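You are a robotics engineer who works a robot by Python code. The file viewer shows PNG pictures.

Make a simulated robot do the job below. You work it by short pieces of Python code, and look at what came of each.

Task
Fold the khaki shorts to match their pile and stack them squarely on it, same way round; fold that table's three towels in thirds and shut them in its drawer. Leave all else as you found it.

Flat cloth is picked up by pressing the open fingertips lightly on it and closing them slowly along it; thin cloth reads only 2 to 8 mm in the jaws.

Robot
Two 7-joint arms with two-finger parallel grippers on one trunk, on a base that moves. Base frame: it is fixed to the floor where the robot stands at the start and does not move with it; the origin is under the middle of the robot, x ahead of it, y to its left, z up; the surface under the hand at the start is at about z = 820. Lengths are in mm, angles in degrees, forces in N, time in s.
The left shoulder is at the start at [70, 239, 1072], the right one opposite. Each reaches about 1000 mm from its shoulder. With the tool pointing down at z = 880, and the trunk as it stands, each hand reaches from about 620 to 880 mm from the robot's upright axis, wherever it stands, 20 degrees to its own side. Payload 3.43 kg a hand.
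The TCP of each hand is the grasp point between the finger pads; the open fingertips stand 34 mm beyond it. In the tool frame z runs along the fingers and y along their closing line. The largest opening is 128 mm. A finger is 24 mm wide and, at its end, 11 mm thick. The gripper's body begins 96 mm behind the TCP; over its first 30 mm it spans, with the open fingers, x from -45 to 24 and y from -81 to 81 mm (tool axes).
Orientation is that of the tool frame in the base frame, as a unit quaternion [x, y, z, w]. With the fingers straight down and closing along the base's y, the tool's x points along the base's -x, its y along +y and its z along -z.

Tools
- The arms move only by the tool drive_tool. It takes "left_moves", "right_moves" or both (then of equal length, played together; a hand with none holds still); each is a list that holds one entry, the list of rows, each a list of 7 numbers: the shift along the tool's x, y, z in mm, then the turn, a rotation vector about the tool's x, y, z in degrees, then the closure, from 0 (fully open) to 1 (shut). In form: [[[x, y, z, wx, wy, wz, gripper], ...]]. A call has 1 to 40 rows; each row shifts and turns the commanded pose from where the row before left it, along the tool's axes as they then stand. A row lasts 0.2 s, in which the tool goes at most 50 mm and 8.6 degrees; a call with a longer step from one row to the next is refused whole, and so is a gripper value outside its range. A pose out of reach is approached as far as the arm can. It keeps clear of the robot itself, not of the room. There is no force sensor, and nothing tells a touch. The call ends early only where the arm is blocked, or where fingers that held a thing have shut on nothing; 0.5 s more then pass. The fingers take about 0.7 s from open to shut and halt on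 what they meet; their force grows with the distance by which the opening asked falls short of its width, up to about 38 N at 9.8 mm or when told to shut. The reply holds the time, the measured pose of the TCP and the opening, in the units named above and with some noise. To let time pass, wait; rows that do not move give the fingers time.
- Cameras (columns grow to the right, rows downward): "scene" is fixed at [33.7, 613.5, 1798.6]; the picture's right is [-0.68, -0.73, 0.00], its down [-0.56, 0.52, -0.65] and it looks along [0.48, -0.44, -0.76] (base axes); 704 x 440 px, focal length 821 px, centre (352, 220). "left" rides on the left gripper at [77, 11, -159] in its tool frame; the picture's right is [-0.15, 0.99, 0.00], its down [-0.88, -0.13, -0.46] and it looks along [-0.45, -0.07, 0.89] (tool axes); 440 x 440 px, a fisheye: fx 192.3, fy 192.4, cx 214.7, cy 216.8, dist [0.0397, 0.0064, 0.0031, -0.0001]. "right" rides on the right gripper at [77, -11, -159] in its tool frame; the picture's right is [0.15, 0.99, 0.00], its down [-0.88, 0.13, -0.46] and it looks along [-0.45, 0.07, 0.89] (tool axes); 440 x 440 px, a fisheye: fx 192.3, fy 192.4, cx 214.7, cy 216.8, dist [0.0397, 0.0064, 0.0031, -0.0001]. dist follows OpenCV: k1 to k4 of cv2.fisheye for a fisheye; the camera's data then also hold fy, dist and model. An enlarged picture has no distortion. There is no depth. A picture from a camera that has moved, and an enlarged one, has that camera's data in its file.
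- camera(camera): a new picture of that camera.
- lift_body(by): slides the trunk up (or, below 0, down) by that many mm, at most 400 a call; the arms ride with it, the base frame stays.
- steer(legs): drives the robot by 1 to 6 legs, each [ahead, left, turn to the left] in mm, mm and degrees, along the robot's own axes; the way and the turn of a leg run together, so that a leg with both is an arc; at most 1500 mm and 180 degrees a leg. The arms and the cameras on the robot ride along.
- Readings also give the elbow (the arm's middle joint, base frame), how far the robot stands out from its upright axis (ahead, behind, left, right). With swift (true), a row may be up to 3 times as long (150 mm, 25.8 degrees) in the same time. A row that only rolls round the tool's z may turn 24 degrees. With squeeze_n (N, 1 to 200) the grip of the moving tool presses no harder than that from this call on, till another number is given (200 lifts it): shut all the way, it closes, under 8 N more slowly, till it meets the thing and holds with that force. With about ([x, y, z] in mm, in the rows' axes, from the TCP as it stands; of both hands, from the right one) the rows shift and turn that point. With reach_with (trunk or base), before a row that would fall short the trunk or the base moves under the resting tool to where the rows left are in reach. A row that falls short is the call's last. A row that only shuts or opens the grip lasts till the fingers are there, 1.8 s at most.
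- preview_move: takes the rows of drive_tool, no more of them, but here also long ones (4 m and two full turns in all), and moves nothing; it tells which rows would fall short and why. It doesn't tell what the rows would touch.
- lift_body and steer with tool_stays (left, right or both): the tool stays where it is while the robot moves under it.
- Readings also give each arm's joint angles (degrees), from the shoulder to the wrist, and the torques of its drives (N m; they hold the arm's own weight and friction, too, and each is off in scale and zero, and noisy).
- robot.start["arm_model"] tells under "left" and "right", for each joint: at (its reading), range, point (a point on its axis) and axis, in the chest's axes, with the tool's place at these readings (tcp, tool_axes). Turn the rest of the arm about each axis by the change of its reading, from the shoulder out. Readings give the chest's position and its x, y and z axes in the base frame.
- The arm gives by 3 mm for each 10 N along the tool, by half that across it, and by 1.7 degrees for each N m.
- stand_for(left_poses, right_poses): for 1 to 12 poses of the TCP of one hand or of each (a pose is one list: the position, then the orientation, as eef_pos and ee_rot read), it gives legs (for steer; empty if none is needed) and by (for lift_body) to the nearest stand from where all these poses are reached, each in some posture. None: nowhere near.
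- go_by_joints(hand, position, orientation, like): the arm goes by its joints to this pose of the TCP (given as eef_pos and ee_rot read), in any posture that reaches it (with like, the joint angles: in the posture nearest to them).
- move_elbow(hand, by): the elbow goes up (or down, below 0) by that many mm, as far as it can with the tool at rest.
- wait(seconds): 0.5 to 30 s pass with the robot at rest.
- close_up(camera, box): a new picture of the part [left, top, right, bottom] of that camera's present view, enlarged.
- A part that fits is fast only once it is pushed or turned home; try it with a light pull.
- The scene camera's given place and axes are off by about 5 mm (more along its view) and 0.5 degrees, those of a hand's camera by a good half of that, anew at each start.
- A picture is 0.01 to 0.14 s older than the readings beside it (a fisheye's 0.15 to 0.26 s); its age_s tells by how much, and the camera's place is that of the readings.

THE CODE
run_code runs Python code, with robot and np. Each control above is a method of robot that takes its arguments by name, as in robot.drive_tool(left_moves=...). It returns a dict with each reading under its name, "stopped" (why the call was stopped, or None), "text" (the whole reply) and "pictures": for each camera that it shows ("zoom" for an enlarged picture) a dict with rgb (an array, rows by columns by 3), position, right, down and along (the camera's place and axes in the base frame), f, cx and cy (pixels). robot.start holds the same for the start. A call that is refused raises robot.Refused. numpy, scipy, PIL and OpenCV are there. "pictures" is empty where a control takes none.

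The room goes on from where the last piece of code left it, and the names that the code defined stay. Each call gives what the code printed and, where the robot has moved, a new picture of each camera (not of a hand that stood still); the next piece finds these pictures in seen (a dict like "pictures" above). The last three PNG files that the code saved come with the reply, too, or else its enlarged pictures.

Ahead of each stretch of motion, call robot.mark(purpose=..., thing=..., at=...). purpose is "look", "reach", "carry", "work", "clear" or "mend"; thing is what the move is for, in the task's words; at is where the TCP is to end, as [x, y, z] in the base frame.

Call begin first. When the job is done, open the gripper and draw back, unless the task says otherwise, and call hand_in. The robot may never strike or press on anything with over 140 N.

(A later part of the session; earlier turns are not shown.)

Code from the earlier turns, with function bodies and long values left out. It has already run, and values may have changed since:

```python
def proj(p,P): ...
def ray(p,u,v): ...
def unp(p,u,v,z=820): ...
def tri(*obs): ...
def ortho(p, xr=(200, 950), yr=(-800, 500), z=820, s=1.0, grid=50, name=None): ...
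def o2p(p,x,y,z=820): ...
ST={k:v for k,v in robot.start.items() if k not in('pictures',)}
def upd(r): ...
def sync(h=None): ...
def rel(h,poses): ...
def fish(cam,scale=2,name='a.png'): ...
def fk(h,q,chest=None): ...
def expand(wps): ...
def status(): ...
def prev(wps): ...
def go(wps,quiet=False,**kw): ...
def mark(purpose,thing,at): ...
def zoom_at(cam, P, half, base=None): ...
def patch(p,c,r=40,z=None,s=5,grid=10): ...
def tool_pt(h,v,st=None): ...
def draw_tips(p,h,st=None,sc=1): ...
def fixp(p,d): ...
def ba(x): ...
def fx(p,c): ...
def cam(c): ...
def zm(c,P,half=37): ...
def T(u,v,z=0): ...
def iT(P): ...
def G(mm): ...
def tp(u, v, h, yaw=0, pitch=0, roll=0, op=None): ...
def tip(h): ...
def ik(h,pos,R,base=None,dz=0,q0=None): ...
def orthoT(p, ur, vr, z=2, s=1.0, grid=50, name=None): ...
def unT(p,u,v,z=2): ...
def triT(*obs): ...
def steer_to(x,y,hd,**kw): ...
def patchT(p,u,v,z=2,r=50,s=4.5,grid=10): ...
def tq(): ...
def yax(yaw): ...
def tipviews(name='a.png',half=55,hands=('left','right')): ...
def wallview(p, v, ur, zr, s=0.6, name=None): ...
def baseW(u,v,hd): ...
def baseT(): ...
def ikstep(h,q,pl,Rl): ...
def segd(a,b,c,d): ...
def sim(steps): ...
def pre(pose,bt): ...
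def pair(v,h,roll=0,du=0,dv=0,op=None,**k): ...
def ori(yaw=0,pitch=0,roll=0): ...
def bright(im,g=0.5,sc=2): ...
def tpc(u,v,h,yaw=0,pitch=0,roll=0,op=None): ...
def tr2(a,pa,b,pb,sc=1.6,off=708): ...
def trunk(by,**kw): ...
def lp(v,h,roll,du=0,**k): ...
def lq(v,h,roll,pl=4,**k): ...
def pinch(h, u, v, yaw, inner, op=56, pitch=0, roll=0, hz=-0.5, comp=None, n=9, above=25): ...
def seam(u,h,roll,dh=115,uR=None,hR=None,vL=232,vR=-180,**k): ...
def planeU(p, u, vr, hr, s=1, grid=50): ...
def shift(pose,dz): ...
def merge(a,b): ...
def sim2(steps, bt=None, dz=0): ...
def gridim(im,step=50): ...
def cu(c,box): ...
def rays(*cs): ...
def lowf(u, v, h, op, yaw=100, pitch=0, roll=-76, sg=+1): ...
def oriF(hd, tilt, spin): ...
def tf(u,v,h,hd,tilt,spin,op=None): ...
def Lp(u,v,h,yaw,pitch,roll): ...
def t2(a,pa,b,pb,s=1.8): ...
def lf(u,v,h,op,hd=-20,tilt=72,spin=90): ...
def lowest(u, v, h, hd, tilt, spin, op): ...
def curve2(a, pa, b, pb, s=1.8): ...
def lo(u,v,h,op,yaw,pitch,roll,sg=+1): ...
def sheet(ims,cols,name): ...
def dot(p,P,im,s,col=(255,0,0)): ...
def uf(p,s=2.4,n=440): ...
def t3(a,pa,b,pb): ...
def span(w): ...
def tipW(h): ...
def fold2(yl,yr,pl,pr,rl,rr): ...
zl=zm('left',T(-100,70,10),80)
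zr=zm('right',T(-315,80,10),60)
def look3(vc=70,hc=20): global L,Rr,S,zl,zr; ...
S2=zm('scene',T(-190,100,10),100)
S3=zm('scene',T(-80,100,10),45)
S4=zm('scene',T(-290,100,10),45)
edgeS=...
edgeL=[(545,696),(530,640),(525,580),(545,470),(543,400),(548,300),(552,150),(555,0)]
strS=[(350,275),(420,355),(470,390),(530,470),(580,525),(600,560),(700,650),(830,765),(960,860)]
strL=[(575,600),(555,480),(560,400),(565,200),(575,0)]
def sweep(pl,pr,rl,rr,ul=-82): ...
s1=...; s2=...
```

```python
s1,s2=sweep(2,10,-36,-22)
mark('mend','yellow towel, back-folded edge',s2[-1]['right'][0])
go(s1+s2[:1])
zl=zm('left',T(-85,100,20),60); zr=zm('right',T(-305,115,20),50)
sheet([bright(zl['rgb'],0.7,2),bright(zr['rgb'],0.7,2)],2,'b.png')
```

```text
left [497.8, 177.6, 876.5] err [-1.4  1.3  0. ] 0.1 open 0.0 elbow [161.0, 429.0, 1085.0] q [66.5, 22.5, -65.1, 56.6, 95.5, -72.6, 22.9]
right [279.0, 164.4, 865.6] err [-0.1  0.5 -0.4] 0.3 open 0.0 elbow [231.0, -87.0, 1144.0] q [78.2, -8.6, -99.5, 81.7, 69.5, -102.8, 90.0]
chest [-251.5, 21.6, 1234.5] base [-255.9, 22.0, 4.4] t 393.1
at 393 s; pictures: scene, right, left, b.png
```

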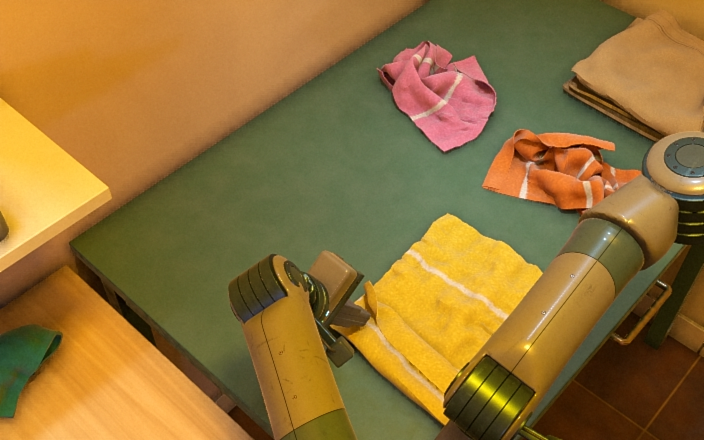

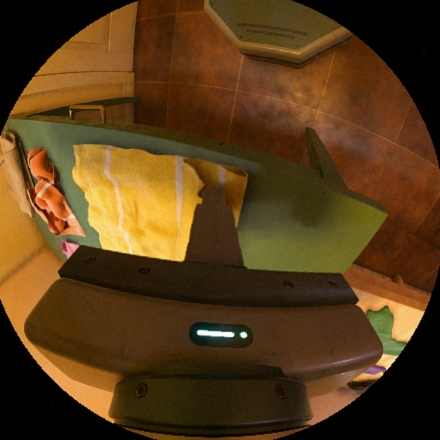

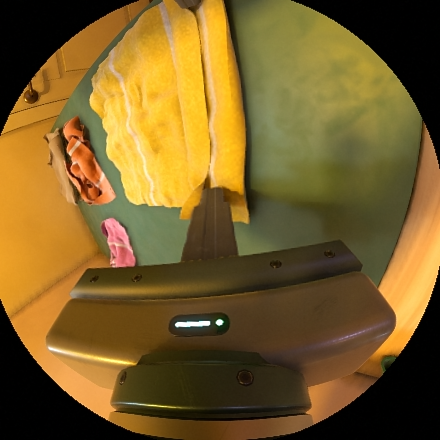

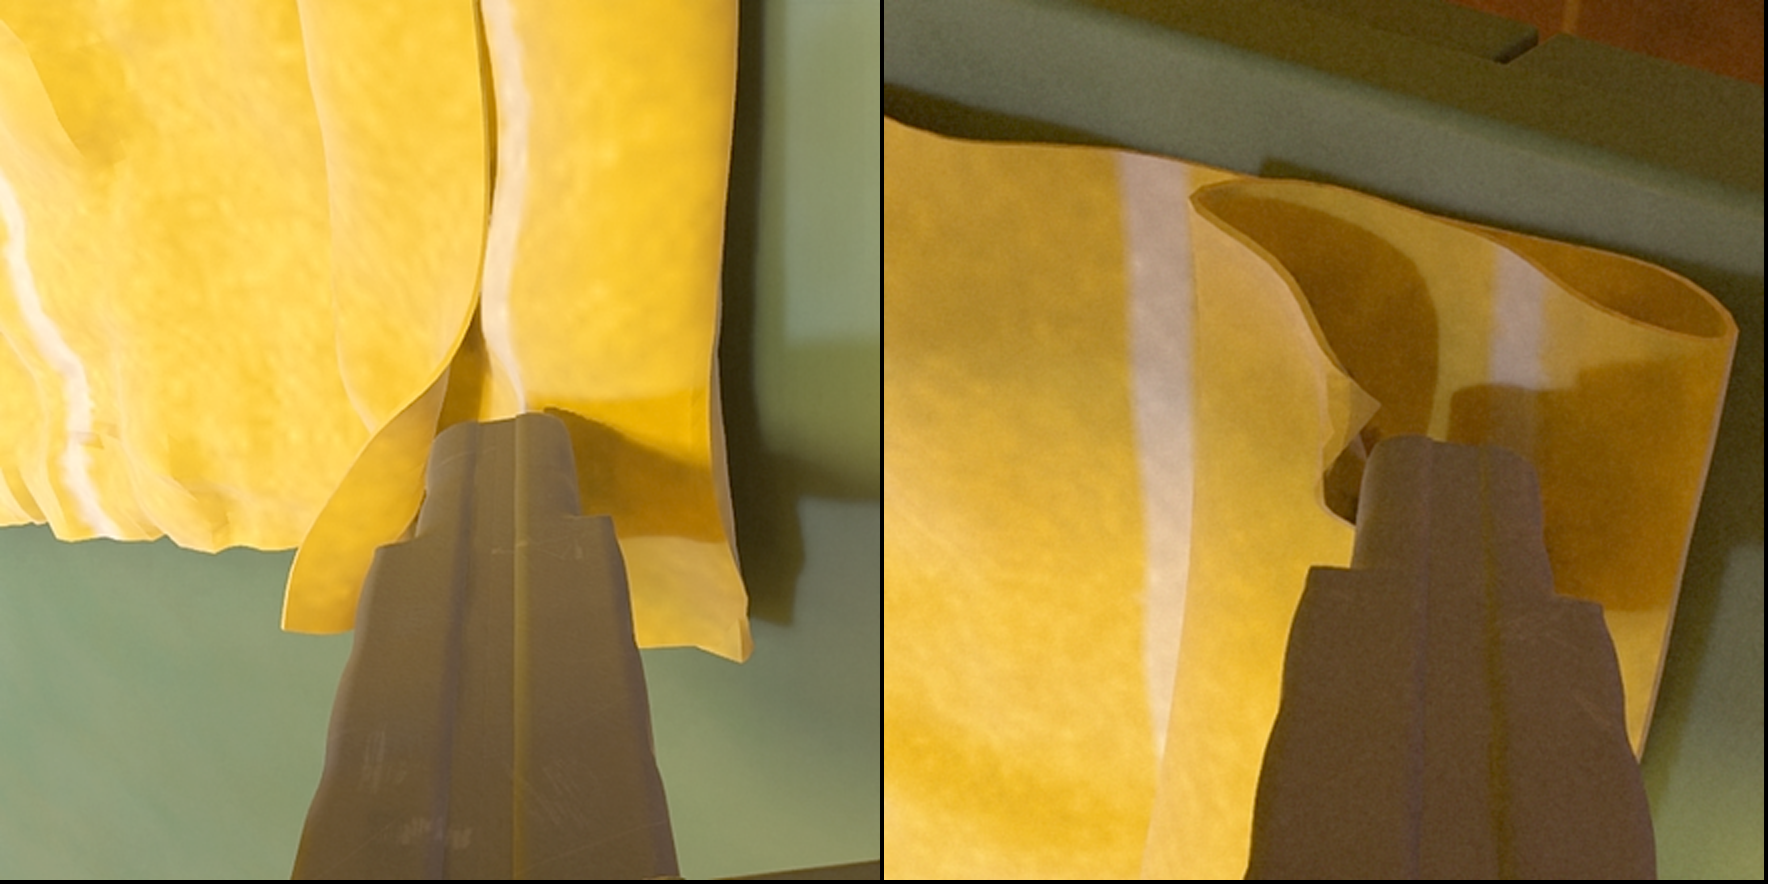

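```python
s3=[{'left':tpc(-84,104,20,-2,2,-36,0),'right':tpc(-297,120,16,0,10,-24,0),'v':12},
    {'left':tpc(-84,92,28,-2,2,-32,0),'right':tpc(-297,111,30,0,10,-20,0),'v':11},
    {'left':tpc(-84,78,30,-2,2,-25,0),'right':tpc(-297,97,35,0,10,-11,0),'v':11},
    {'left':tpc(-84,60,24,-2,3,-14,0),'right':tpc(-297,76,28,0,10,0,0),'v':12}]
go(s3)
zl=zm('left',T(-100,70,15),70); zr=zm('right',T(-305,80,15),60)
sheet([bright(zl['rgb'],0.7,2),bright(zr['rgb'],0.7,2)],2,'b.png')
```

```text
left [501.0, 107.5, 876.7] err [-0.5  1.  -0.2] 0.2 open 0.0 elbow [201.0, 351.0, 1128.0] q [74.5, 11.7, -78.4, 56.4, 81.4, -77.0, 40.7]
right [284.7, 97.0, 881.4] err [ 0.5 -0.5 -0.1] 0.2 open 0.0 elbow [249.0, -245.0, 1143.0] q [77.8, 12.8, -93.9, 104.9, 66.4, -87.2, 93.3]
chest [-251.3, 20.8, 1235.0] base [-255.9, 22.0, 4.4] t 395.5
at 396 s; pictures: scene, right, left, b.png
```

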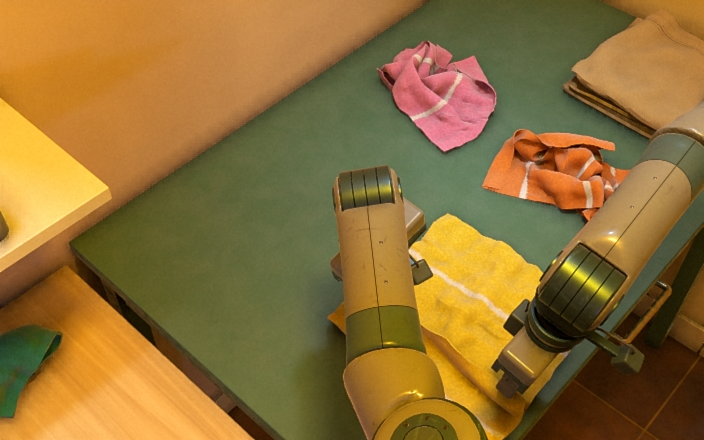

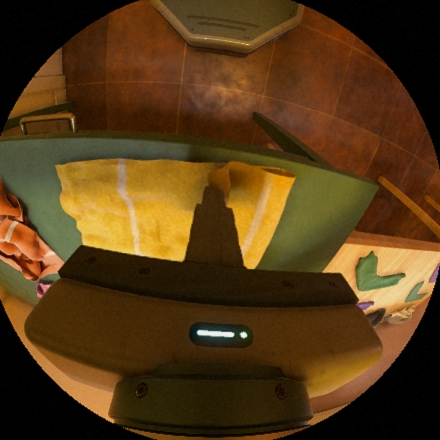

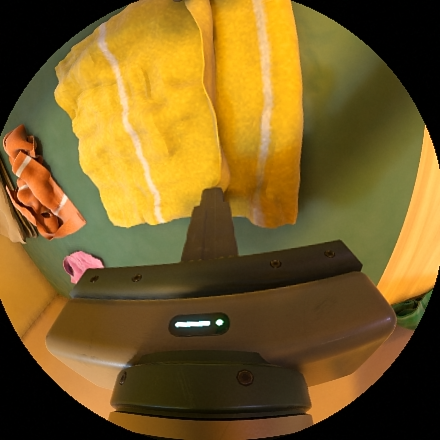

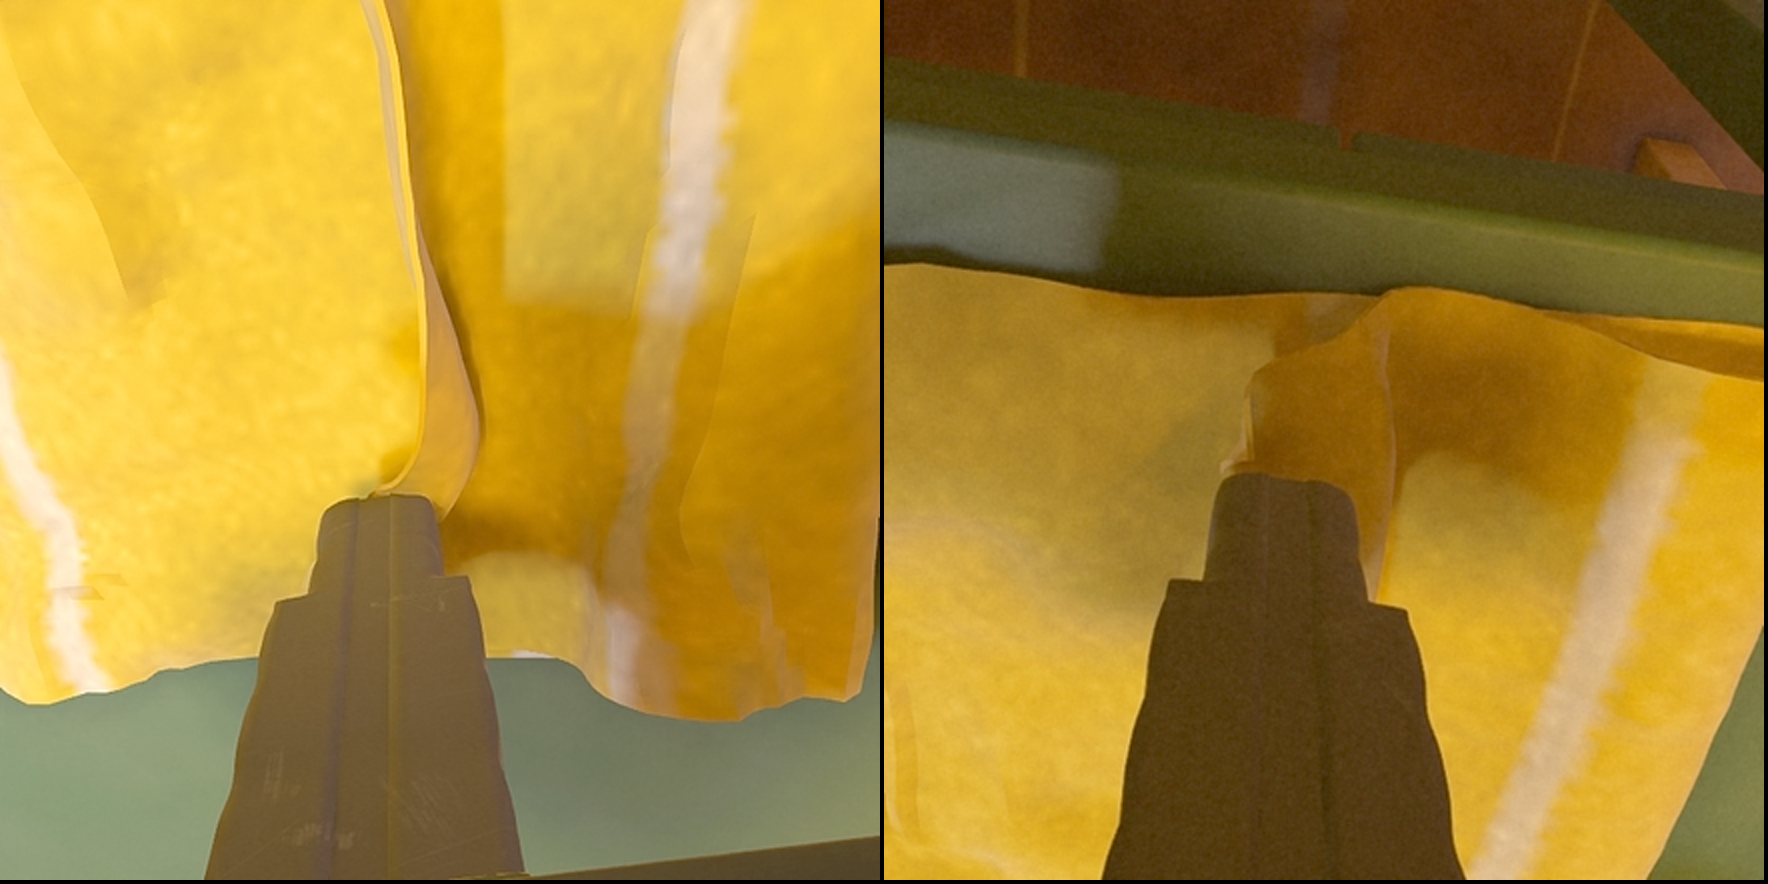

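```python
s4=[{'left':tpc(-84,44,15,-2,4,-4,0),'right':tpc(-297,60,15,0,10,6,0),'v':11},
    {'left':tpc(-84,26,10,-2,6,0,0),'right':tpc(-297,42,10,0,10,10,0),'v':11}]
go(s4)
zl=zm('left',T(-100,50,10),70); zr=zm('right',T(-305,60,10),60); S2=zm('scene',T(-190,60,10),110)
sheet([bright(zl['rgb'],0.7,2),bright(zr['rgb'],0.7,2)],2,'b.png'); sheet([bright(S2['rgb'],0.9,1.6)],1,'a.png')
```

```text
left [502.0, 65.9, 863.2] err [-0.7  1.6 -0.6] 0.2 open 0.0 elbow [213.0, 277.0, 1139.0] q [76.7, 1.9, -85.4, 50.9, 72.5, -80.8, 47.8]
right [287.5, 58.2, 862.4] err [ 0.3  0.4 -0.6] 0.2 open 0.0 elbow [229.0, -323.0, 1117.0] q [73.2, 23.2, -91.8, 110.9, 62.4, -77.6, 90.3]
chest [-251.3, 19.6, 1235.0] base [-255.9, 22.0, 4.4] t 397.8
at 398 s; pictures: scene, right, left, b.png, a.png
```

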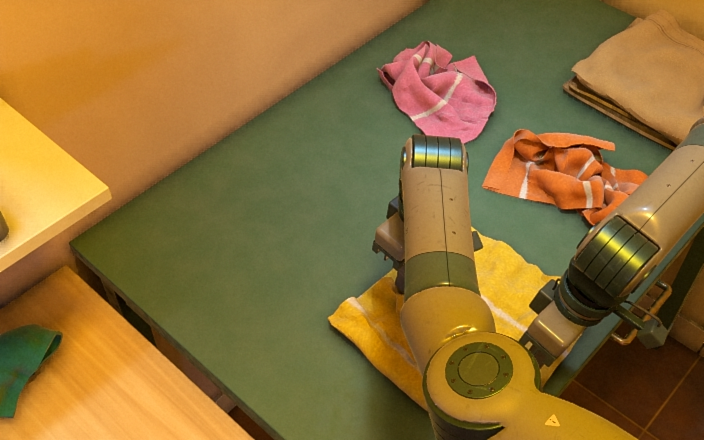

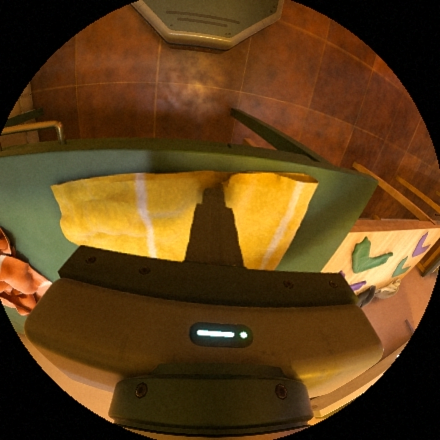

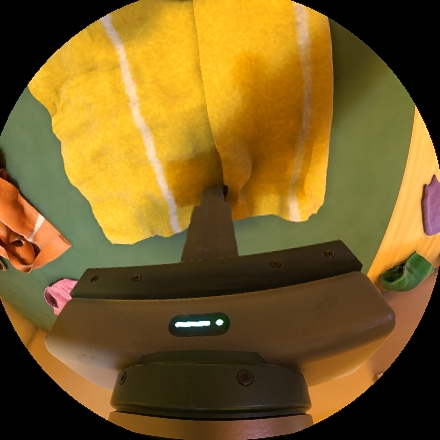

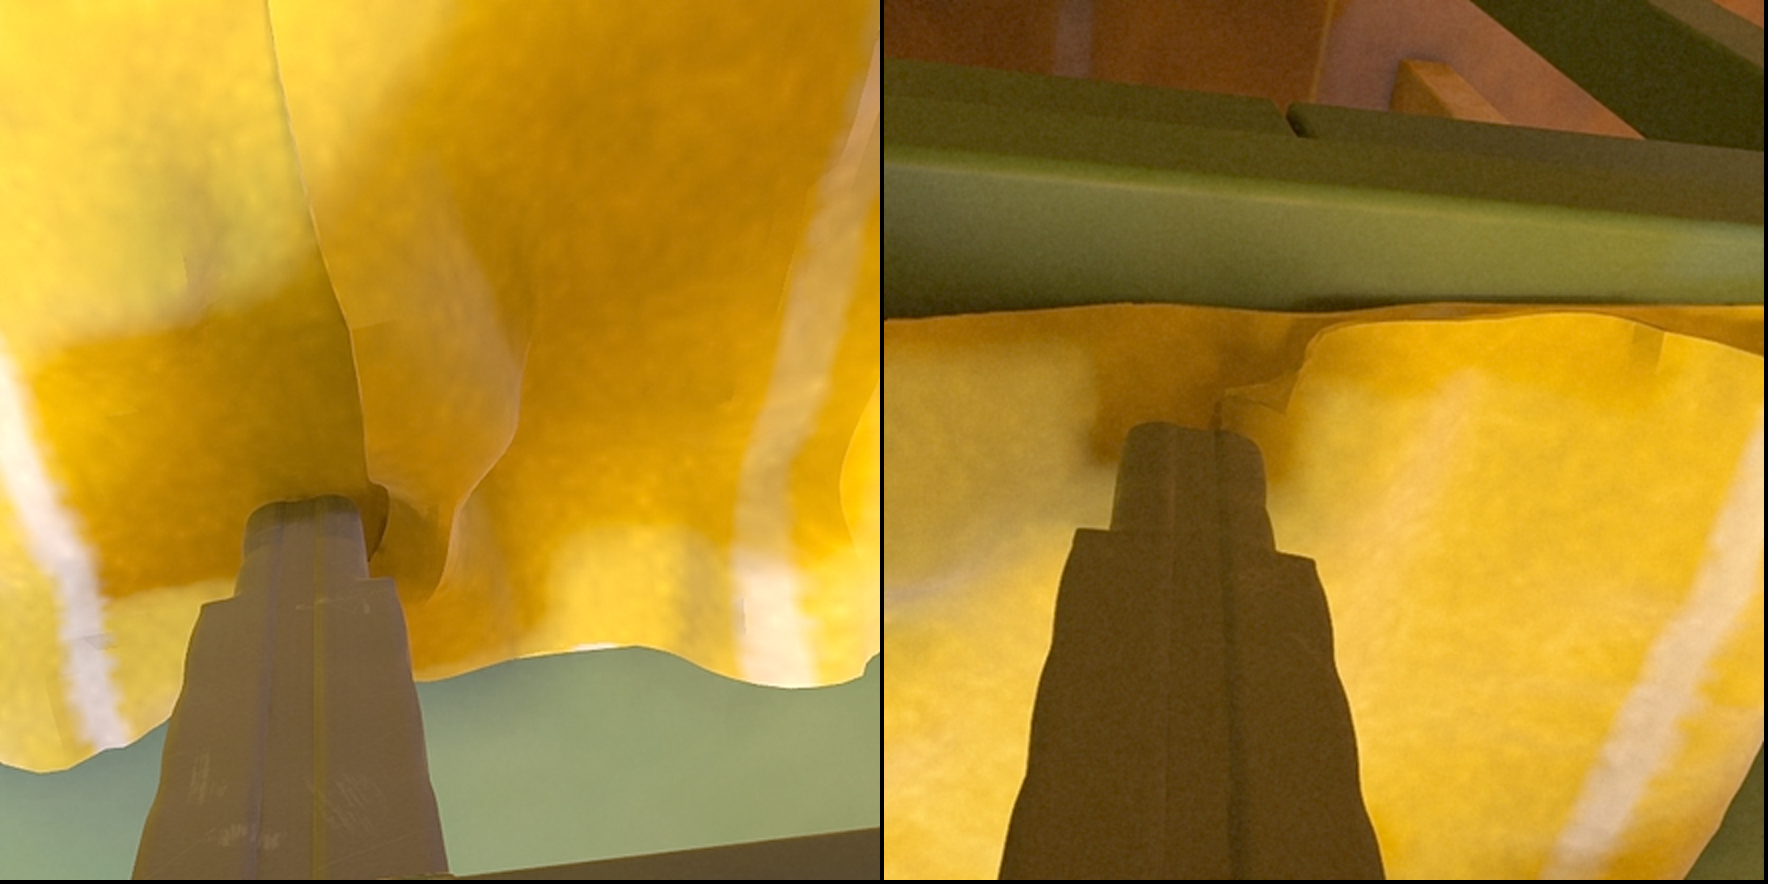

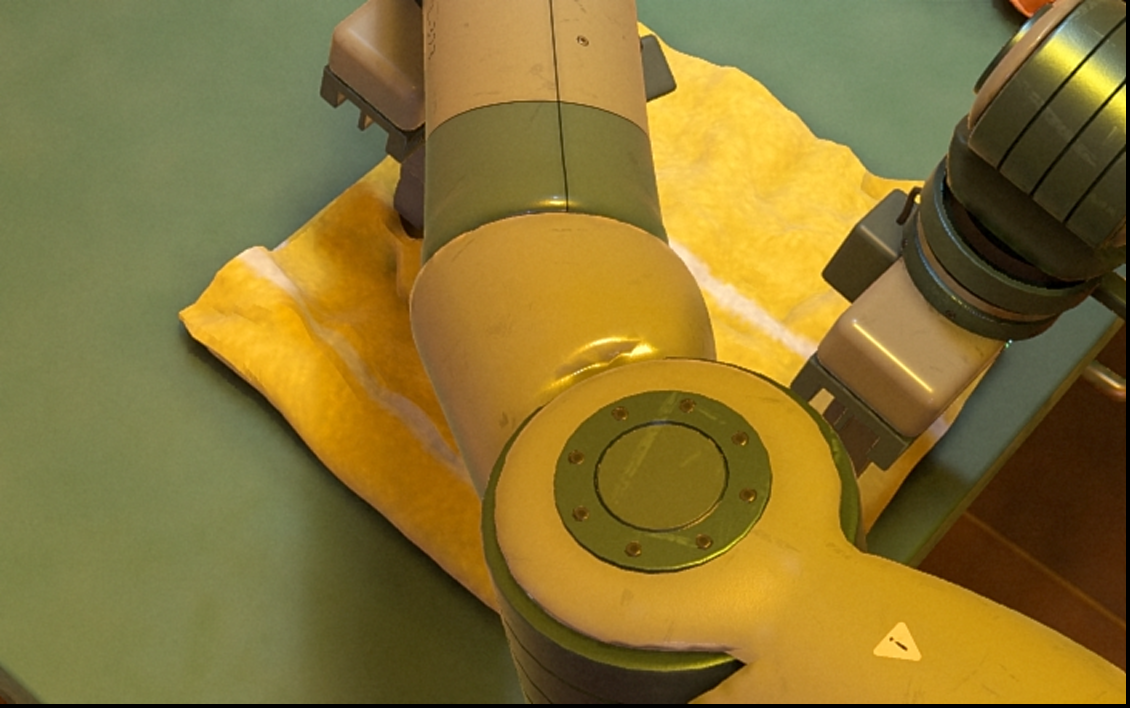

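```python
d0=[{'left':tp(-90,30,70,-2,12,0,40),'right':tp(-310,20,70,0,16,12,30),'v':30}]
for bt,sp in [((-920,42,0),90),((-920,42,0),-90),((-920,120,0),90)]:
    print(bt,sp)
    d1=[{'right':tf(-470,-200,20,0,42,sp*0.8,44)},{'right':tf(-400,-247,-62,0,52,sp,44)}]
    d2=[{'right':tf(-343,-247,-103,0,52,sp,44),'v':20}]
    d3=[{'right':tf(-343-120*k,-247,-103,0,52,sp,0),'v':30} for k in (1,2,3)]
    sim([('arms',d0),('base',bt),('arms',d1+d2+d3)])
```

```text
(-920, 42, 0) 90
  gap 73 vmin -437 | l e0 q[81, 8, -85, 66, 70, -83, 57] el[-350, 302, 345] | r e0 q[77, 28, -89, 123, 61, -81, 97] el[-389, -372, 324]
base (-920, 42, 0) {'left': array([-165.4,   30.5,   72.5]), 'right': array([-385.4,   20.5,   73.3])}
  gap 94 vmin -521 | r e55 q[89, 39, -145, 141, 5, -82, 57] el[-505, -456, 380]
  gap 306 vmin -561 | r e19 q[79, 46, -145, 130, -16, -81, 39] el[-549, -496, 324]
  gap 301 vmin -555 | r e0 q[77, 42, -143, 118, -14, -72, 42] el[-531, -473, 314]
  gap 321 vmin -558 | r e0 q[68, 46, -146, 130, -24, -88, 40] el[-568, -493, 269]
  gap 348 vmin -572 | r e0 q[51, 48, -146, 137, -39, -102, 35] el[-632, -508, 203]
  gap 348 vmin -574 | r e0 q[32, 48, -146, 136, -56, -112, 31] el[-714, -507, 141]
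(-920, 42, 0) -90
  gap 73 vmin -437 | l e0 q[81, 8, -85, 66, 70, -83, 57] el[-350, 302, 345] | r e0 q[77, 28, -89, 123, 61, -81, 97] el[-389, -372, 324]
base (-920, 42, 0) {'left': array([-165.4,   30.5,   72.5]), 'right': array([-385.4,   20.5,   73.3])}
  gap 90 vmin -593 | r e57 q[59, 54, -105, 140, 6, -85, 170] el[-615, -528, 262]
  gap 306 vmin -618 | r e21 q[17, 57, -64, 130, -13, -68, 171] el[-760, -545, 169]
  gap 313 vmin -604 | r e0 q[21, 52, -64, 118, -11, -61, 170] el[-734, -521, 148]
  gap 333 vmin -600 | r e0 q[-1, 55, -55, 130, -24, -64, 170] el[-835, -535, 141]
  gap 348 vmin -601 | r e0 q[-28, 53, -44, 137, -41, -62, 171] el[-954, -531, 156]
  gap 348 vmin -589 | r e0 q[-59, 41, -24, 136, -59, -44, 171] el[-1121, -470, 214]
(-920, 120, 0) 90
  gap 73 vmin -437 | l e0 q[81, 8, -85, 66, 70, -83, 57] el[-350, 302, 345] | r e0 q[77, 28, -89, 123, 61, -81, 97] el[-389, -372, 324]
base (-920, 120, 0) {'left': array([-165.4,  108.5,   72.5]), 'right': array([-385.4,   98.5,   73.3])}
  gap 95 vmin -560 | r e36 q[92, 63, -146, 142, -3, -68, 41] el[-636, -495, 391]
  gap 348 vmin -557 | r e0 q[80, 60, -145, 127, -22, -67, 35] el[-626, -484, 345]
  gap 348 vmin -541 | r e0 q[78, 53, -142, 115, -20, -61, 40] el[-590, -455, 328]
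  gap 348 vmin -548 | r e0 q[69, 60, -145, 127, -32, -74, 38] el[-642, -483, 303]
  gap 348 vmin -565 | r e0 q[53, 64, -145, 133, -47, -85, 37] el[-703, -500, 267]
  gap 348 vmin -567 | r e0 q[33, 64, -145, 133, -62, -97, 37] el[-759, -500, 225]
at 398 s; pictures: none, as the robot has not moved
```

```python
sp=90
d1=[{'right':tf(-470,-120,40,0,40,sp*0.7,44)},{'right':tf(-400,-235,-62,0,52,sp,44)}]
d2=[{'right':tf(-343,-235,-103,0,52,sp,44),'v':20}]
d3=[{'right':tf(-343-180*k,-235,-103,0,52,sp,0),'v':30} for k in (1,2)]
g1=[{'right':tf(-740,-200,60,0,40,60,44)},{'right':tp(-450,150,90,0,15,-20,44),'left':tp(-80,200,70,0,12,-30,44)},{'left':tp(-75,150,8,0,10,-48,30),'right':tp(-303,150,8,0,12,-48,30)}]
for bt in [(-870,270,0),(-880,300,-8),(-860,330,0)]:
    print(bt)
    sim([('arms',d0),('base',bt),('arms',d1+d2+d3+g1)])
```

```text
(-870, 270, 0)
  gap 73 vmin -437 | l e0 q[81, 8, -85, 66, 70, -83, 57] el[-350, 302, 345] | r e0 q[77, 28, -89, 123, 61, -81, 97] el[-389, -372, 324]
base (-870, 270, 0) {'left': array([-115.4,  258.5,   72.5]), 'right': array([-335.4,  248.5,   73.3])}
  gap 106 vmin -466 | r e73 q[102, 93, -146, 139, 10, -42, 17] el[-800, -402, 382]
  gap 348 vmin -466 | r e26 q[83, 83, -146, 120, -37, -43, 35] el[-736, -396, 375]
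  gap 348 vmin -456 | r e0 q[78, 72, -144, 110, -38, -44, 45] el[-658, -374, 354]
  gap 348 vmin -462 | r e0 q[62, 85, -146, 121, -58, -56, 48] el[-760, -398, 359]
  gap 348 vmin -463 | r e0 q[32, 82, -146, 119, -76, -82, 56] el[-780, -394, 329]
  gap 348 vmin -466 | r e25 q[32, 121, -136, 142, -88, -45, 83] el[-926, -353, 565]
  gap 194 vmin -465 | l e0 q[72, 11, -72, 61, 80, -64, 47] el[-390, 556, 291] | r e189 q[-9, -22, -31, 140, -59, -105, -15] el[-828, 203, 19]
  gap 49 vmin -37 | l e0 q[62, 5, -62, 46, 92, -54, 25] el[-412, 517, 224] | r e85 q[15, -22, -23, 95, -69, -105, -7] el[-667, 199, 39]
(-880, 300, -8)
  gap 73 vmin -437 | l e0 q[81, 8, -85, 66, 70, -83, 57] el[-350, 302, 345] | r e0 q[77, 28, -89, 123, 61, -81, 97] el[-389, -372, 324]
base (-880, 300, -8) {'left': array([-134. ,  183.8,   72.5]), 'right': array([-353.3,  204.5,   73.3])}
  gap 97 vmin -442 | r e26 q[104, 79, -146, 141, 11, -50, 24] el[-796, -377, 409]
  gap 348 vmin -442 | r e0 q[84, 75, -141, 114, -33, -36, 34] el[-771, -372, 370]
  gap 348 vmin -432 | r e0 q[78, 65, -137, 103, -35, -35, 42] el[-705, -351, 344]
  gap 348 vmin -441 | r e0 q[69, 81, -142, 117, -54, -44, 44] el[-831, -376, 356]
  gap 348 vmin -441 | r e0 q[50, 89, -146, 118, -78, -60, 55] el[-899, -374, 371]
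  gap 348 vmin -429 | r e25 q[55, 129, -124, 141, -64, -11, 65] el[-1102, -269, 537]
  gap 196 vmin -412 | l e0 q[71, 19, -71, 66, 78, -63, 53] el[-368, 578, 290] | r e167 q[127, -10, -140, 132, 82, -50, 119] el[-486, 97, 643]
  gap 35 vmin -15 | l e0 q[61, 14, -62, 53, 91, -51, 32] el[-393, 547, 219] | r e0 q[101, -20, -146, 85, 95, -80, 85] el[-430, 158, 459]
(-860, 330, 0)
  gap 73 vmin -437 | l e0 q[81, 8, -85, 66, 70, -83, 57] el[-350, 302, 345] | r e0 q[77, 28, -89, 123, 61, -81, 97] el[-389, -372, 324]
base (-860, 330, 0) {'left': array([-105.4,  318.5,   72.5]), 'right': array([-325.4,  308.5,   73.3])}
  gap 101 vmin -405 | r e50 q[107, 109, -142, 142, 24, -45, -5] el[-895, -325, 350]
  gap 348 vmin -406 | r e0 q[86, 90, -146, 114, -45, -32, 40] el[-774, -341, 382]
  gap 348 vmin -404 | r e0 q[80, 77, -145, 104, -47, -36, 53] el[-681, -326, 364]
  gap 348 vmin -406 | r e0 q[65, 91, -146, 114, -67, -48, 57] el[-789, -341, 380]
  gap 348 vmin -406 | r e0 q[33, 87, -146, 112, -81, -77, 66] el[-788, -339, 358]
  gap 348 vmin -405 | r e0 q[26, 124, -128, 138, -89, -44, 91] el[-903, -284, 594]
  gap 209 vmin -381 | l e0 q[73, 5, -73, 58, 77, -63, 51] el[-376, 570, 293] | r e195 q[123, 2, -143, 143, 73, -58, 130] el[-417, 93, 625]
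  gap 26 vmin 22 | l e0 q[62, -1, -63, 43, 89, -51, 28] el[-402, 533, 228] | r e0 q[102, -8, -146, 99, 90, -81, 96] el[-370, 161, 470]
at 398 s; pictures: none, as the robot has not moved
```

```python
d1=[{'right':tf(-345,0,65,0,20,25,44)},{'right':tf(-400,-200,10,0,40,70,44)},{'right':tf(-395,-240,-62,0,52,90,44)}]
d2=[{'right':tf(-343,-240,-103,0,52,sp,44),'v':20}]
d3=[{'right':tf(-343-180*k,-240,-103,0,52,sp,0),'v':30} for k in (1,2)]
g1=[{'right':tf(-745,-240,-70,0,52,90,44)},{'right':tf(-700,-240,5,0,42,75,44)},{'right':tf(-450,-140,35,0,15,30,44)},{'right':tp(-330,170,70,0,12,-30,44),'left':tp(-80,200,70,0,12,-30,44)},{'left':tp(-75,150,8,0,10,-48,30),'right':tp(-303,150,8,0,12,-48,30)}]
for bt,dz in [((-860,280,-4),30),((-850,310,-4),40)]:
    print(bt)
    sim([('arms',d0),('base',bt),('trunk',dz),('arms',d1+d2+d3+g1)])
```

```text
(-860, 280, -4)
  gap 73 vmin -437 | l e0 q[81, 8, -85, 66, 70, -83, 57] el[-350, 302, 345] | r e0 q[77, 28, -89, 123, 61, -81, 97] el[-389, -372, 324]
base (-860, 280, -4) {'left': array([-107.9,  216. ,   72.5]), 'right': array([-328. ,  221.4,   73.3])}
trunk 30
  gap 89 vmin -375 | r e0 q[81, 53, -101, 130, 54, -75, 54] el[-553, -310, 389]
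  gap 255 vmin -459 | r e0 q[73, 85, -117, 129, 10, -41, 12] el[-776, -394, 406]
  gap 348 vmin -458 | r e0 q[58, 80, -119, 114, -38, -38, 33] el[-754, -388, 371]
  gap 348 vmin -449 | r e0 q[57, 71, -118, 104, -38, -37, 37] el[-704, -371, 337]
  gap 348 vmin -454 | r e0 q[43, 82, -123, 115, -59, -51, 47] el[-788, -389, 362]
  gap 348 vmin -455 | r e0 q[26, 81, -134, 114, -77, -74, 57] el[-818, -387, 352]
  gap 348 vmin -455 | r e0 q[22, 85, -137, 116, -82, -78, 57] el[-834, -390, 373]
  gap 348 vmin -458 | r e0 q[30, 106, -124, 134, -72, -46, 61] el[-898, -380, 513]
  gap 348 vmin -461 | r e31 q[57, 79, -82, 135, 55, -69, 28] el[-735, -386, 381]
  gap 93 vmin -433 | l e0 q[69, 17, -73, 67, 77, -61, 52] el[-371, 575, 302] | r e0 q[79, 9, -100, 106, 66, -113, 90] el[-390, -32, 354]
  gap 31 vmin -73 | l e0 q[59, 11, -63, 52, 91, -50, 28] el[-398, 538, 233] | r e0 q[77, -1, -114, 87, 64, -114, 85] el[-391, 41, 330]
(-850, 310, -4)
  gap 73 vmin -437 | l e0 q[81, 8, -85, 66, 70, -83, 57] el[-350, 302, 345] | r e0 q[77, 28, -89, 123, 61, -81, 97] el[-389, -372, 324]
base (-850, 310, -4) {'left': array([-97.9, 246. ,  72.5]), 'right': array([-318. ,  251.4,   73.3])}
trunk 40
  gap 89 vmin -364 | r e0 q[80, 58, -102, 131, 52, -72, 51] el[-572, -300, 398]
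  gap 282 vmin -430 | r e0 q[71, 88, -116, 126, 9, -35, 11] el[-786, -366, 421]
  gap 348 vmin -429 | r e0 q[56, 81, -118, 110, -45, -35, 40] el[-755, -360, 384]
  gap 348 vmin -421 | r e0 q[55, 73, -117, 100, -45, -34, 44] el[-704, -344, 348]
  gap 348 vmin -424 | r e0 q[41, 82, -123, 111, -65, -49, 54] el[-784, -360, 376]
  gap 348 vmin -425 | r e0 q[25, 82, -134, 108, -80, -74, 63] el[-810, -357, 362]
  gap 348 vmin -425 | r e0 q[21, 85, -137, 111, -84, -78, 63] el[-825, -360, 383]
  gap 348 vmin -428 | r e0 q[29, 107, -123, 129, -78, -45, 69] el[-888, -350, 525]
  gap 348 vmin -430 | r e0 q[35, 82, -61, 133, 55, -67, 22] el[-761, -360, 385]
  gap 94 vmin -409 | l e0 q[69, 14, -74, 67, 75, -60, 55] el[-361, 585, 306] | r e0 q[80, 13, -102, 110, 66, -111, 92] el[-385, -29, 368]
  gap 39 vmin -72 | l e0 q[58, 8, -64, 51, 89, -48, 30] el[-390, 548, 238] | r e0 q[76, 3, -115, 92, 62, -113, 86] el[-383, 43, 335]
at 398 s; pictures: none, as the robot has not moved
```

```python
L=cam('left'); Rr=cam('right')
a=orthoT(Rr,(-1500,0),(-400,1100),z=-820,s=0.55,grid=100); b=orthoT(L,(-1500,0),(-400,1100),z=-820,s=0.55,grid=100)
sheet([bright(a,0.7,1),bright(b,0.7,1)],2,'a.png')
print([k for k in ST.keys()]); print({k:ST[k] for k in ST if 'out' in k})
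```

```text
['stopped', 'text', 'clock', 'left_eef_pos', 'left_ee_rot', 'left_opening', 'left_joint angles', 'left_joint torques', 'left_elbow', 'right_eef_pos', 'right_ee_rot', 'right_opening', 'right_joint angles', 'right_joint torques', 'right_elbow', 'trunk travel left (down, up)', 'robot x, y, heading', 'stands out', 'chest position', 'chest axes', 'arm_model', "right joints allow a turn about the tool's z of", "left joints allow a turn about the tool's z of"]
{'stands out': [800.0, 300.0, 300.0, 440.0], "right joints allow a turn about the tool's z of": [110.0, -290.0], "left joints allow a turn about the tool's z of": [220.0, -130.0]}
at 398 s; pictures: a.png
```

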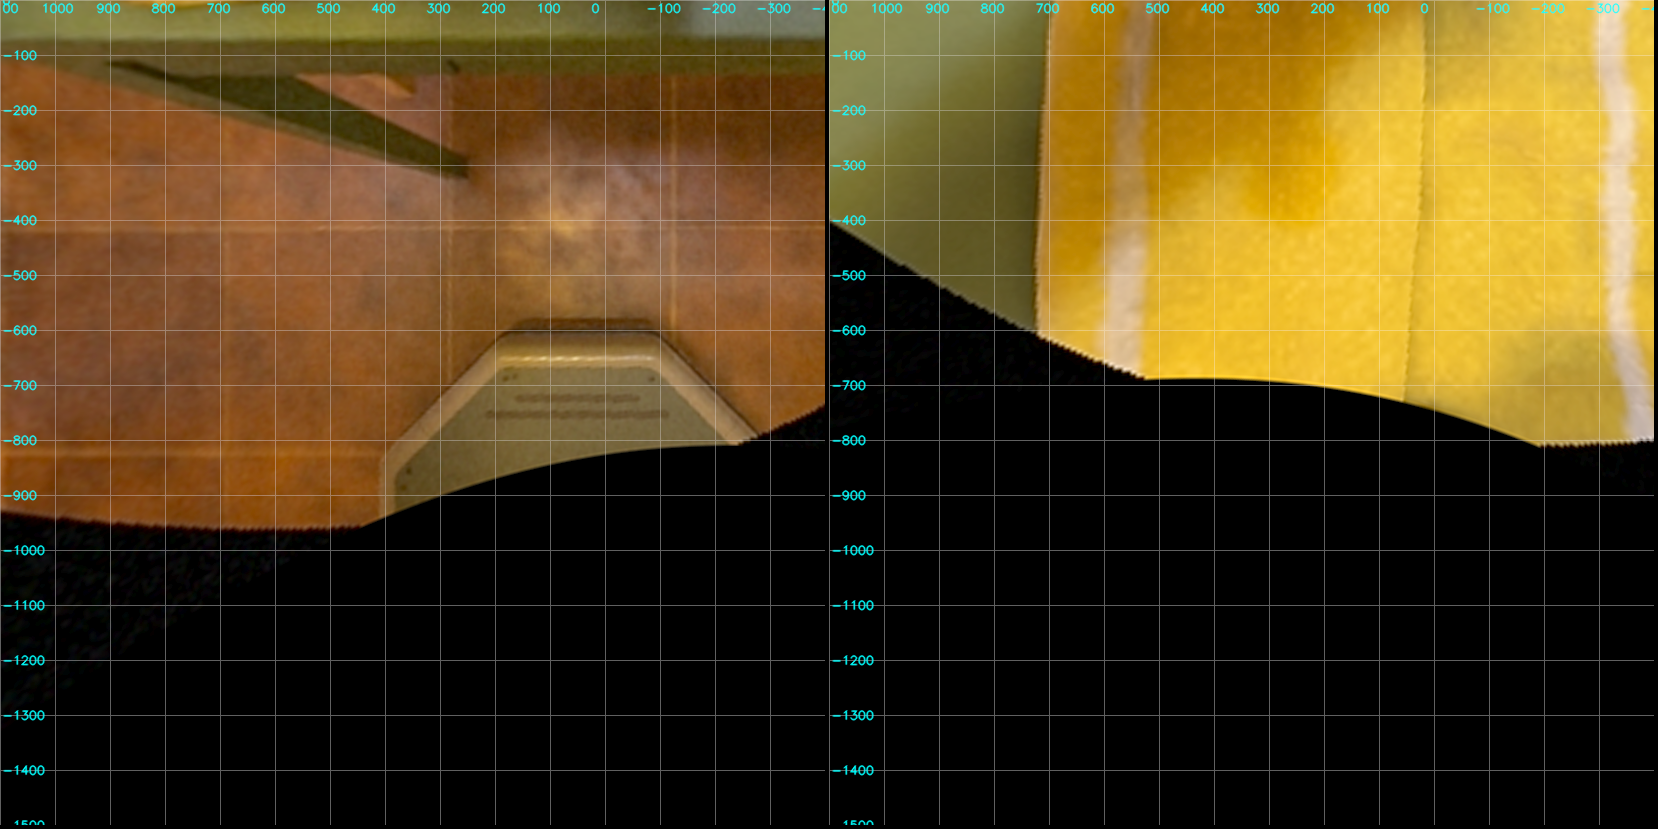

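```python
d0=[{'left':tp(-88,24,42,-2,10,0,30),'right':tp(-305,30,42,0,14,10,30),'v':20}]
mark('clear','yellow towel',d0[-1]['right'][0])
go(d0,quiet=True); trunk(35)
mark('reach','drawer handle',tf(-343,-240,-103,0,52,90,44)[0])
steer_to(*baseW(-850,300,-4)); print(baseT())
sim([('arms',d1+d2)]); print(prev(d1+d2+d3))
```

```text
left [474.2, 271.9, 931.9] err [0. 0. 0.] 0.0 open 29.9 elbow [211.0, 530.0, 1192.0] q [79.1, 5.2, -86.5, 61.0, 71.0, -81.1, 54.7]
right [256.0, 269.2, 932.1] err [0. 0. 0.] 0.0 open 29.9 elbow [181.0, -109.0, 1172.0] q [75.8, 25.4, -91.4, 118.0, 60.2, -80.3, 95.5]
chest [-273.7, 281.6, 1270.7] base [-274.8, 279.8, 0.1] t 402.4
(np.float64(-846.2), np.float64(300.6), -4.3)
  gap 84 vmin -367 | r e0 q[81, 57, -103, 131, 52, -73, 53] el[-565, -303, 398]
  gap 274 vmin -436 | r e0 q[73, 88, -118, 127, 9, -37, 11] el[-785, -371, 417]
  gap 348 vmin -435 | r e0 q[58, 81, -120, 112, -44, -36, 38] el[-755, -366, 382]
  gap 348 vmin -427 | r e0 q[57, 72, -119, 101, -43, -35, 43] el[-702, -351, 347]
31 rows: every row is in reach
True
at 402 s; pictures: scene, right, left
```

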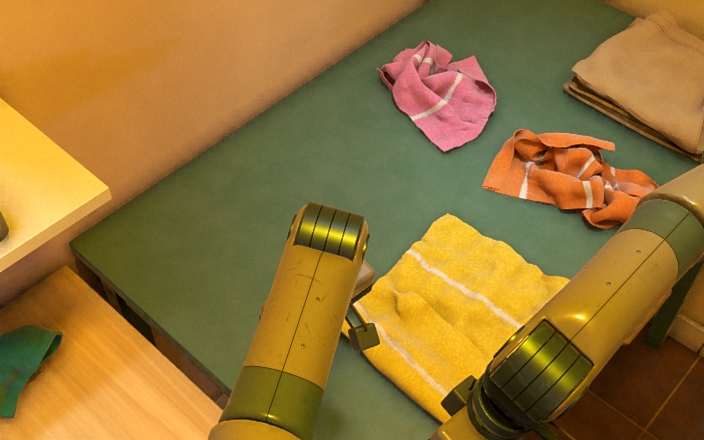

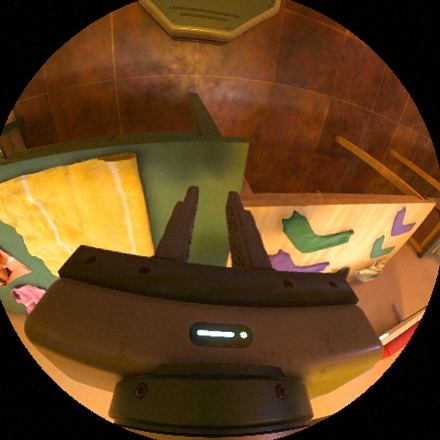

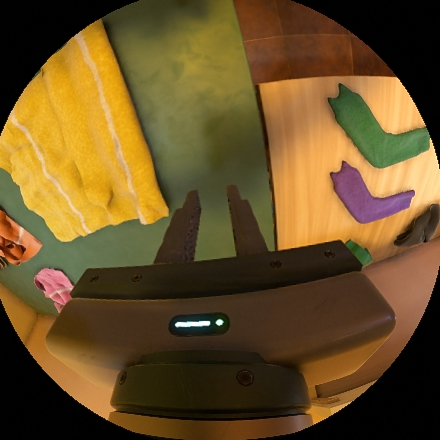

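```python
R0=cam('right'); L0=cam('left')
go(d1)
Rr=cam('right'); zr=zm('right',T(-356,-247,-93),75); S2=zm('scene',T(-356,-247,-93),60)
sheet([bright(zr['rgb'],0.6,2),bright(S2['rgb'],0.8,1.5)],2,'a.png')
```

```text
left [474.1, 270.1, 931.8] err [-0.1 -1.8 -0.1] 0.1 open 29.9 elbow [211.0, 530.0, 1192.0] q [79.1, 5.3, -86.5, 60.8, 71.0, -81.0, 54.4]
right [188.9, -228.3, 778.2] err [-1.  -1.6 -0.7] 0.3 open 44.9 elbow [-135.0, -376.0, 1205.0] q [56.5, 80.8, -119.2, 111.1, -45.0, -36.6, 39.7]
chest [-275.1, 278.5, 1270.5] base [-274.8, 279.7, 0.1] t 406.0
at 406 s; pictures: scene, right, a.png
```

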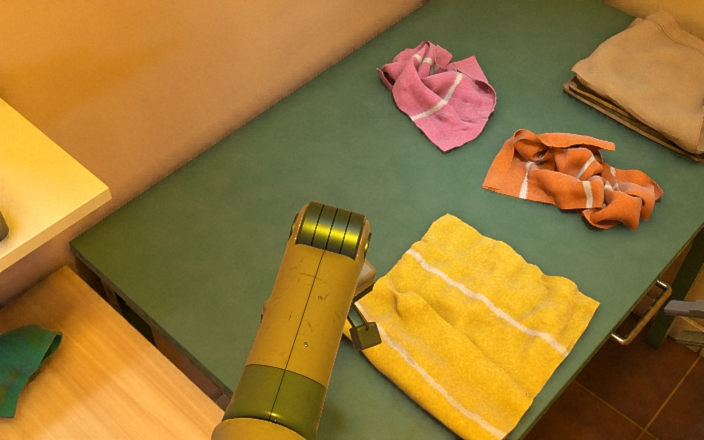

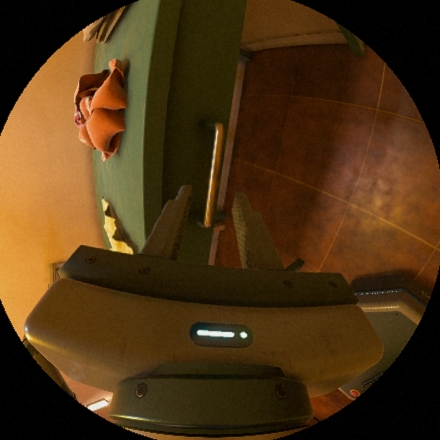

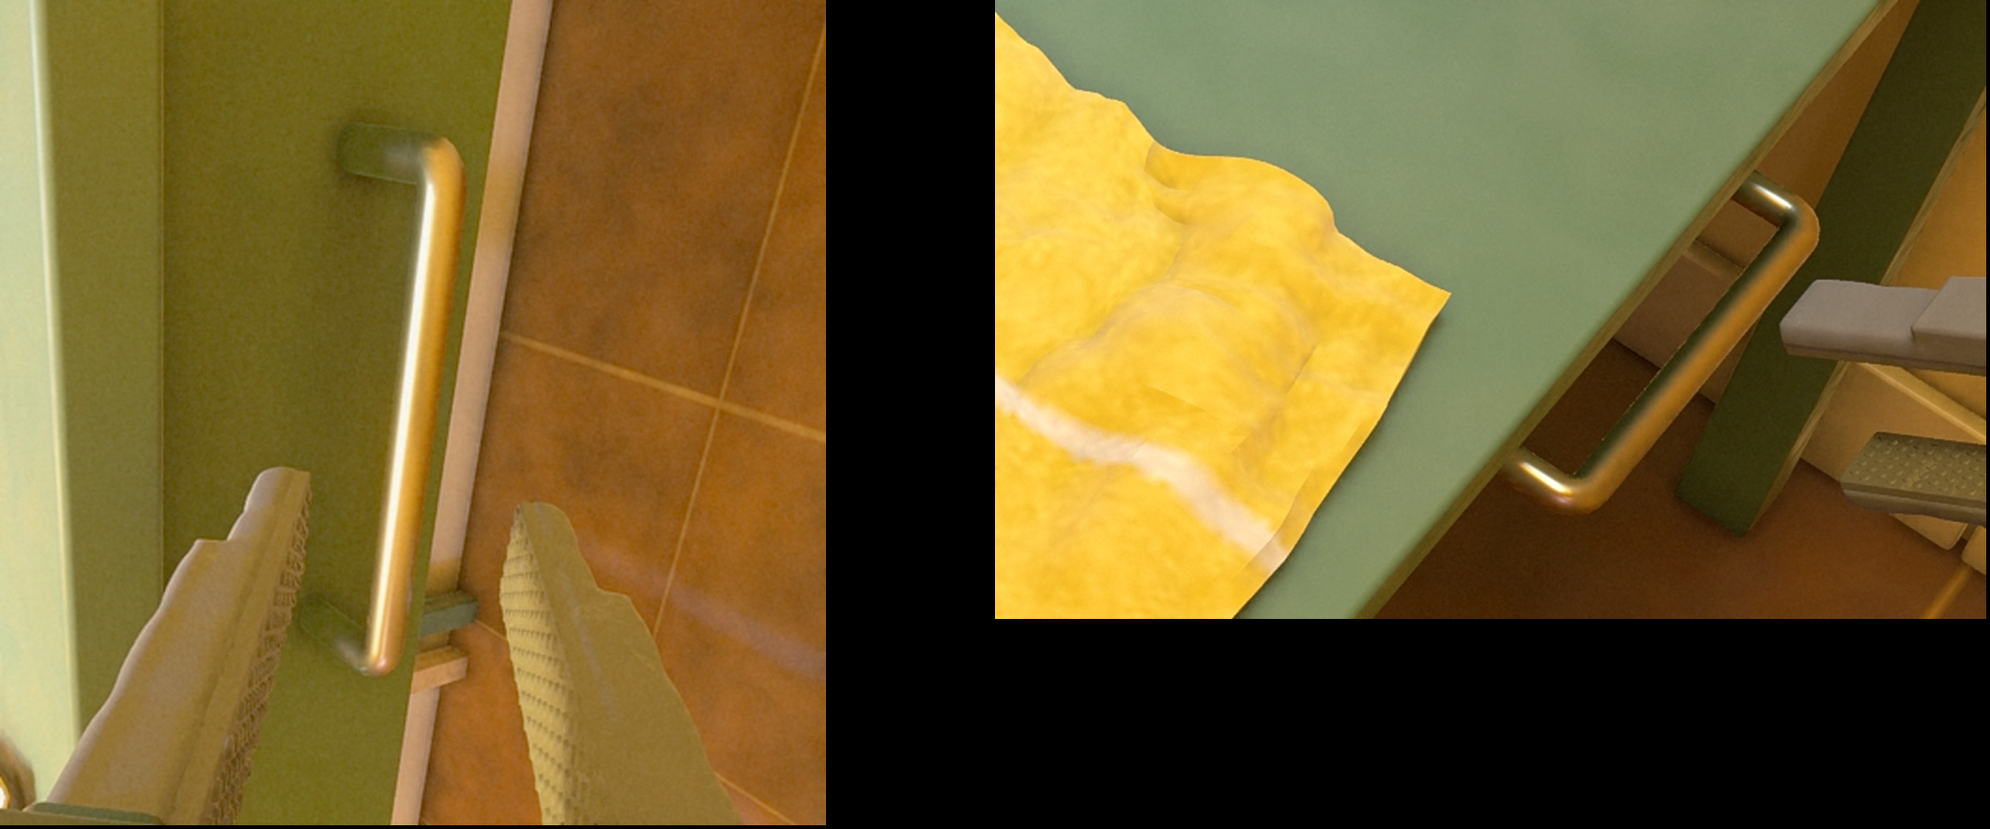

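```python
k=1990/(2*(704*1.5+4)) ; print(k, S2['rgb'].shape)
k=826/880
def pS(x,y): return ((x-995)/k/1.5,y/k/1.5)
def pR(x,y): return (x/k/2,y/k/2)
print('right corner',t3(S2,pS(1797,220),zr,pR(440,163)))
print('left corner',t3(S2,pS(1578,492),zr,pR(380,660)))
# front: post feet at the bar's height
A=t3(S2,pS(1797,220),zr,pR(440,163))[0]
print(unT(zr,*pR(350,148),A[2]),unT(zr,*pR(308,610),A[2]))
print(tip('right'))
```

```text
0.9386792452830188 (440, 704, 3)
right corner ([-354.0, -316.0, -91.0], 0.2)
left corner ([-357.0, -181.0, -91.0], 0.9)
[-315.4 -315.9  -91. ] [-317.4 -178.1  -91. ]
[-396.  -241.6  -62.6]
at 406 s; pictures: none, as the robot has not moved
```

```python
d2=[{'right':tf(-340,-244,-103.5,0,52,90,30),'v':20},{'right':tf(-340,-244,-103.5,0,52,90,0),'n':3},{'right':(None,None,None),'n':1}]
go(d2)
print(ST['right_opening'], ST['right_joint torques'])
mark('work','drawer, pull open',tf(-700,-244,-103.5,0,52,90,0)[0])
go([{'right':tf(-360,-244,-103.5,0,52,90,0),'v':10},{'right':tf(-540,-244,-103.5,0,52,90,0),'v':26}])
print(ST['right_joint torques'])
```

```text
left [474.0, 270.3, 932.0] err [-0.2 -1.6  0.1] 0.1 open 29.9 elbow [211.0, 530.0, 1192.0] q [79.1, 5.2, -86.5, 60.8, 71.0, -81.0, 54.4]
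right [244.6, -227.4, 737.4] err [-0.4 -1.  -0. ] 0.4 open 11.6 elbow [-86.0, -357.0, 1168.0] q [54.7, 72.4, -116.3, 100.1, -44.4, -34.4, 43.4]
chest [-275.1, 278.8, 1270.6] base [-274.8, 279.7, 0.1] t 408.4
11.6 [16.77, 12.6, 8.68, 2.06, -0.03, -0.25, -0.01]
left [474.1, 270.2, 932.0] err [-0.1 -1.7  0.1] 0.1 open 29.9 elbow [211.0, 530.0, 1192.0] q [79.0, 5.2, -86.5, 60.7, 71.0, -80.9, 54.3]
right [48.4, -242.3, 737.4] err [ 2.8 -0.5 -0. ] 1.0 open 11.6 elbow [-169.0, -379.0, 1195.0] q [37.3, 82.5, -121.0, 110.7, -66.9, -52.2, 54.9]
chest [-275.1, 278.5, 1271.6] base [-274.8, 279.7, 0.1] t 410.7
[2.16, 21.35, -1.43, 2.65, 0.38, 0.28, -0.14]
at 411 s; pictures: scene, right
```

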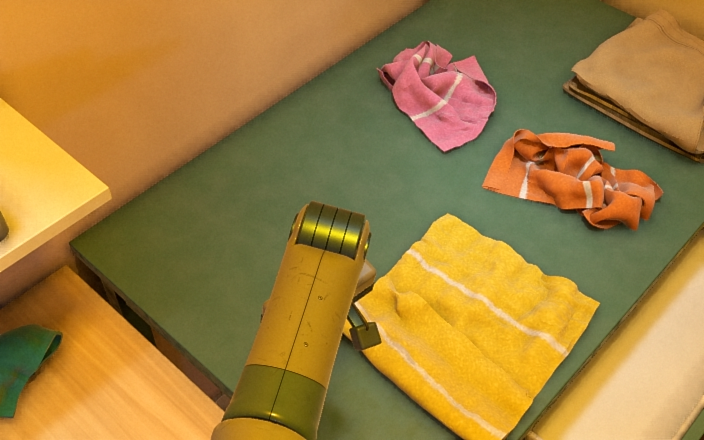

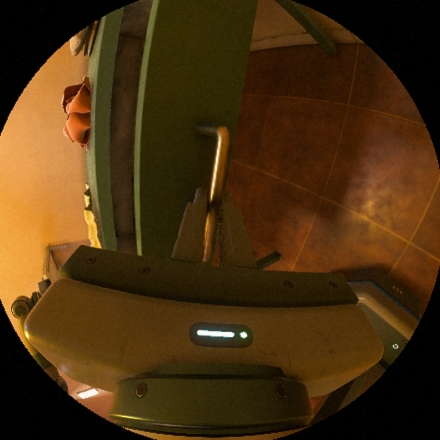

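```python
zr=zm('right',T(-330,-247,-50),90); S2=zm('scene',T(-380,-200,-100),150); zl=zm('left',T(-420,50,-60),70)
sheet([bright(zr['rgb'],0.45,2),bright(zl['rgb'],0.6,2)],2,'a.png'); sheet([bright(S2['rgb'],0.8,1.8)],1,'b.png')
```

```text
at 411 s; pictures: a.png, b.png
```

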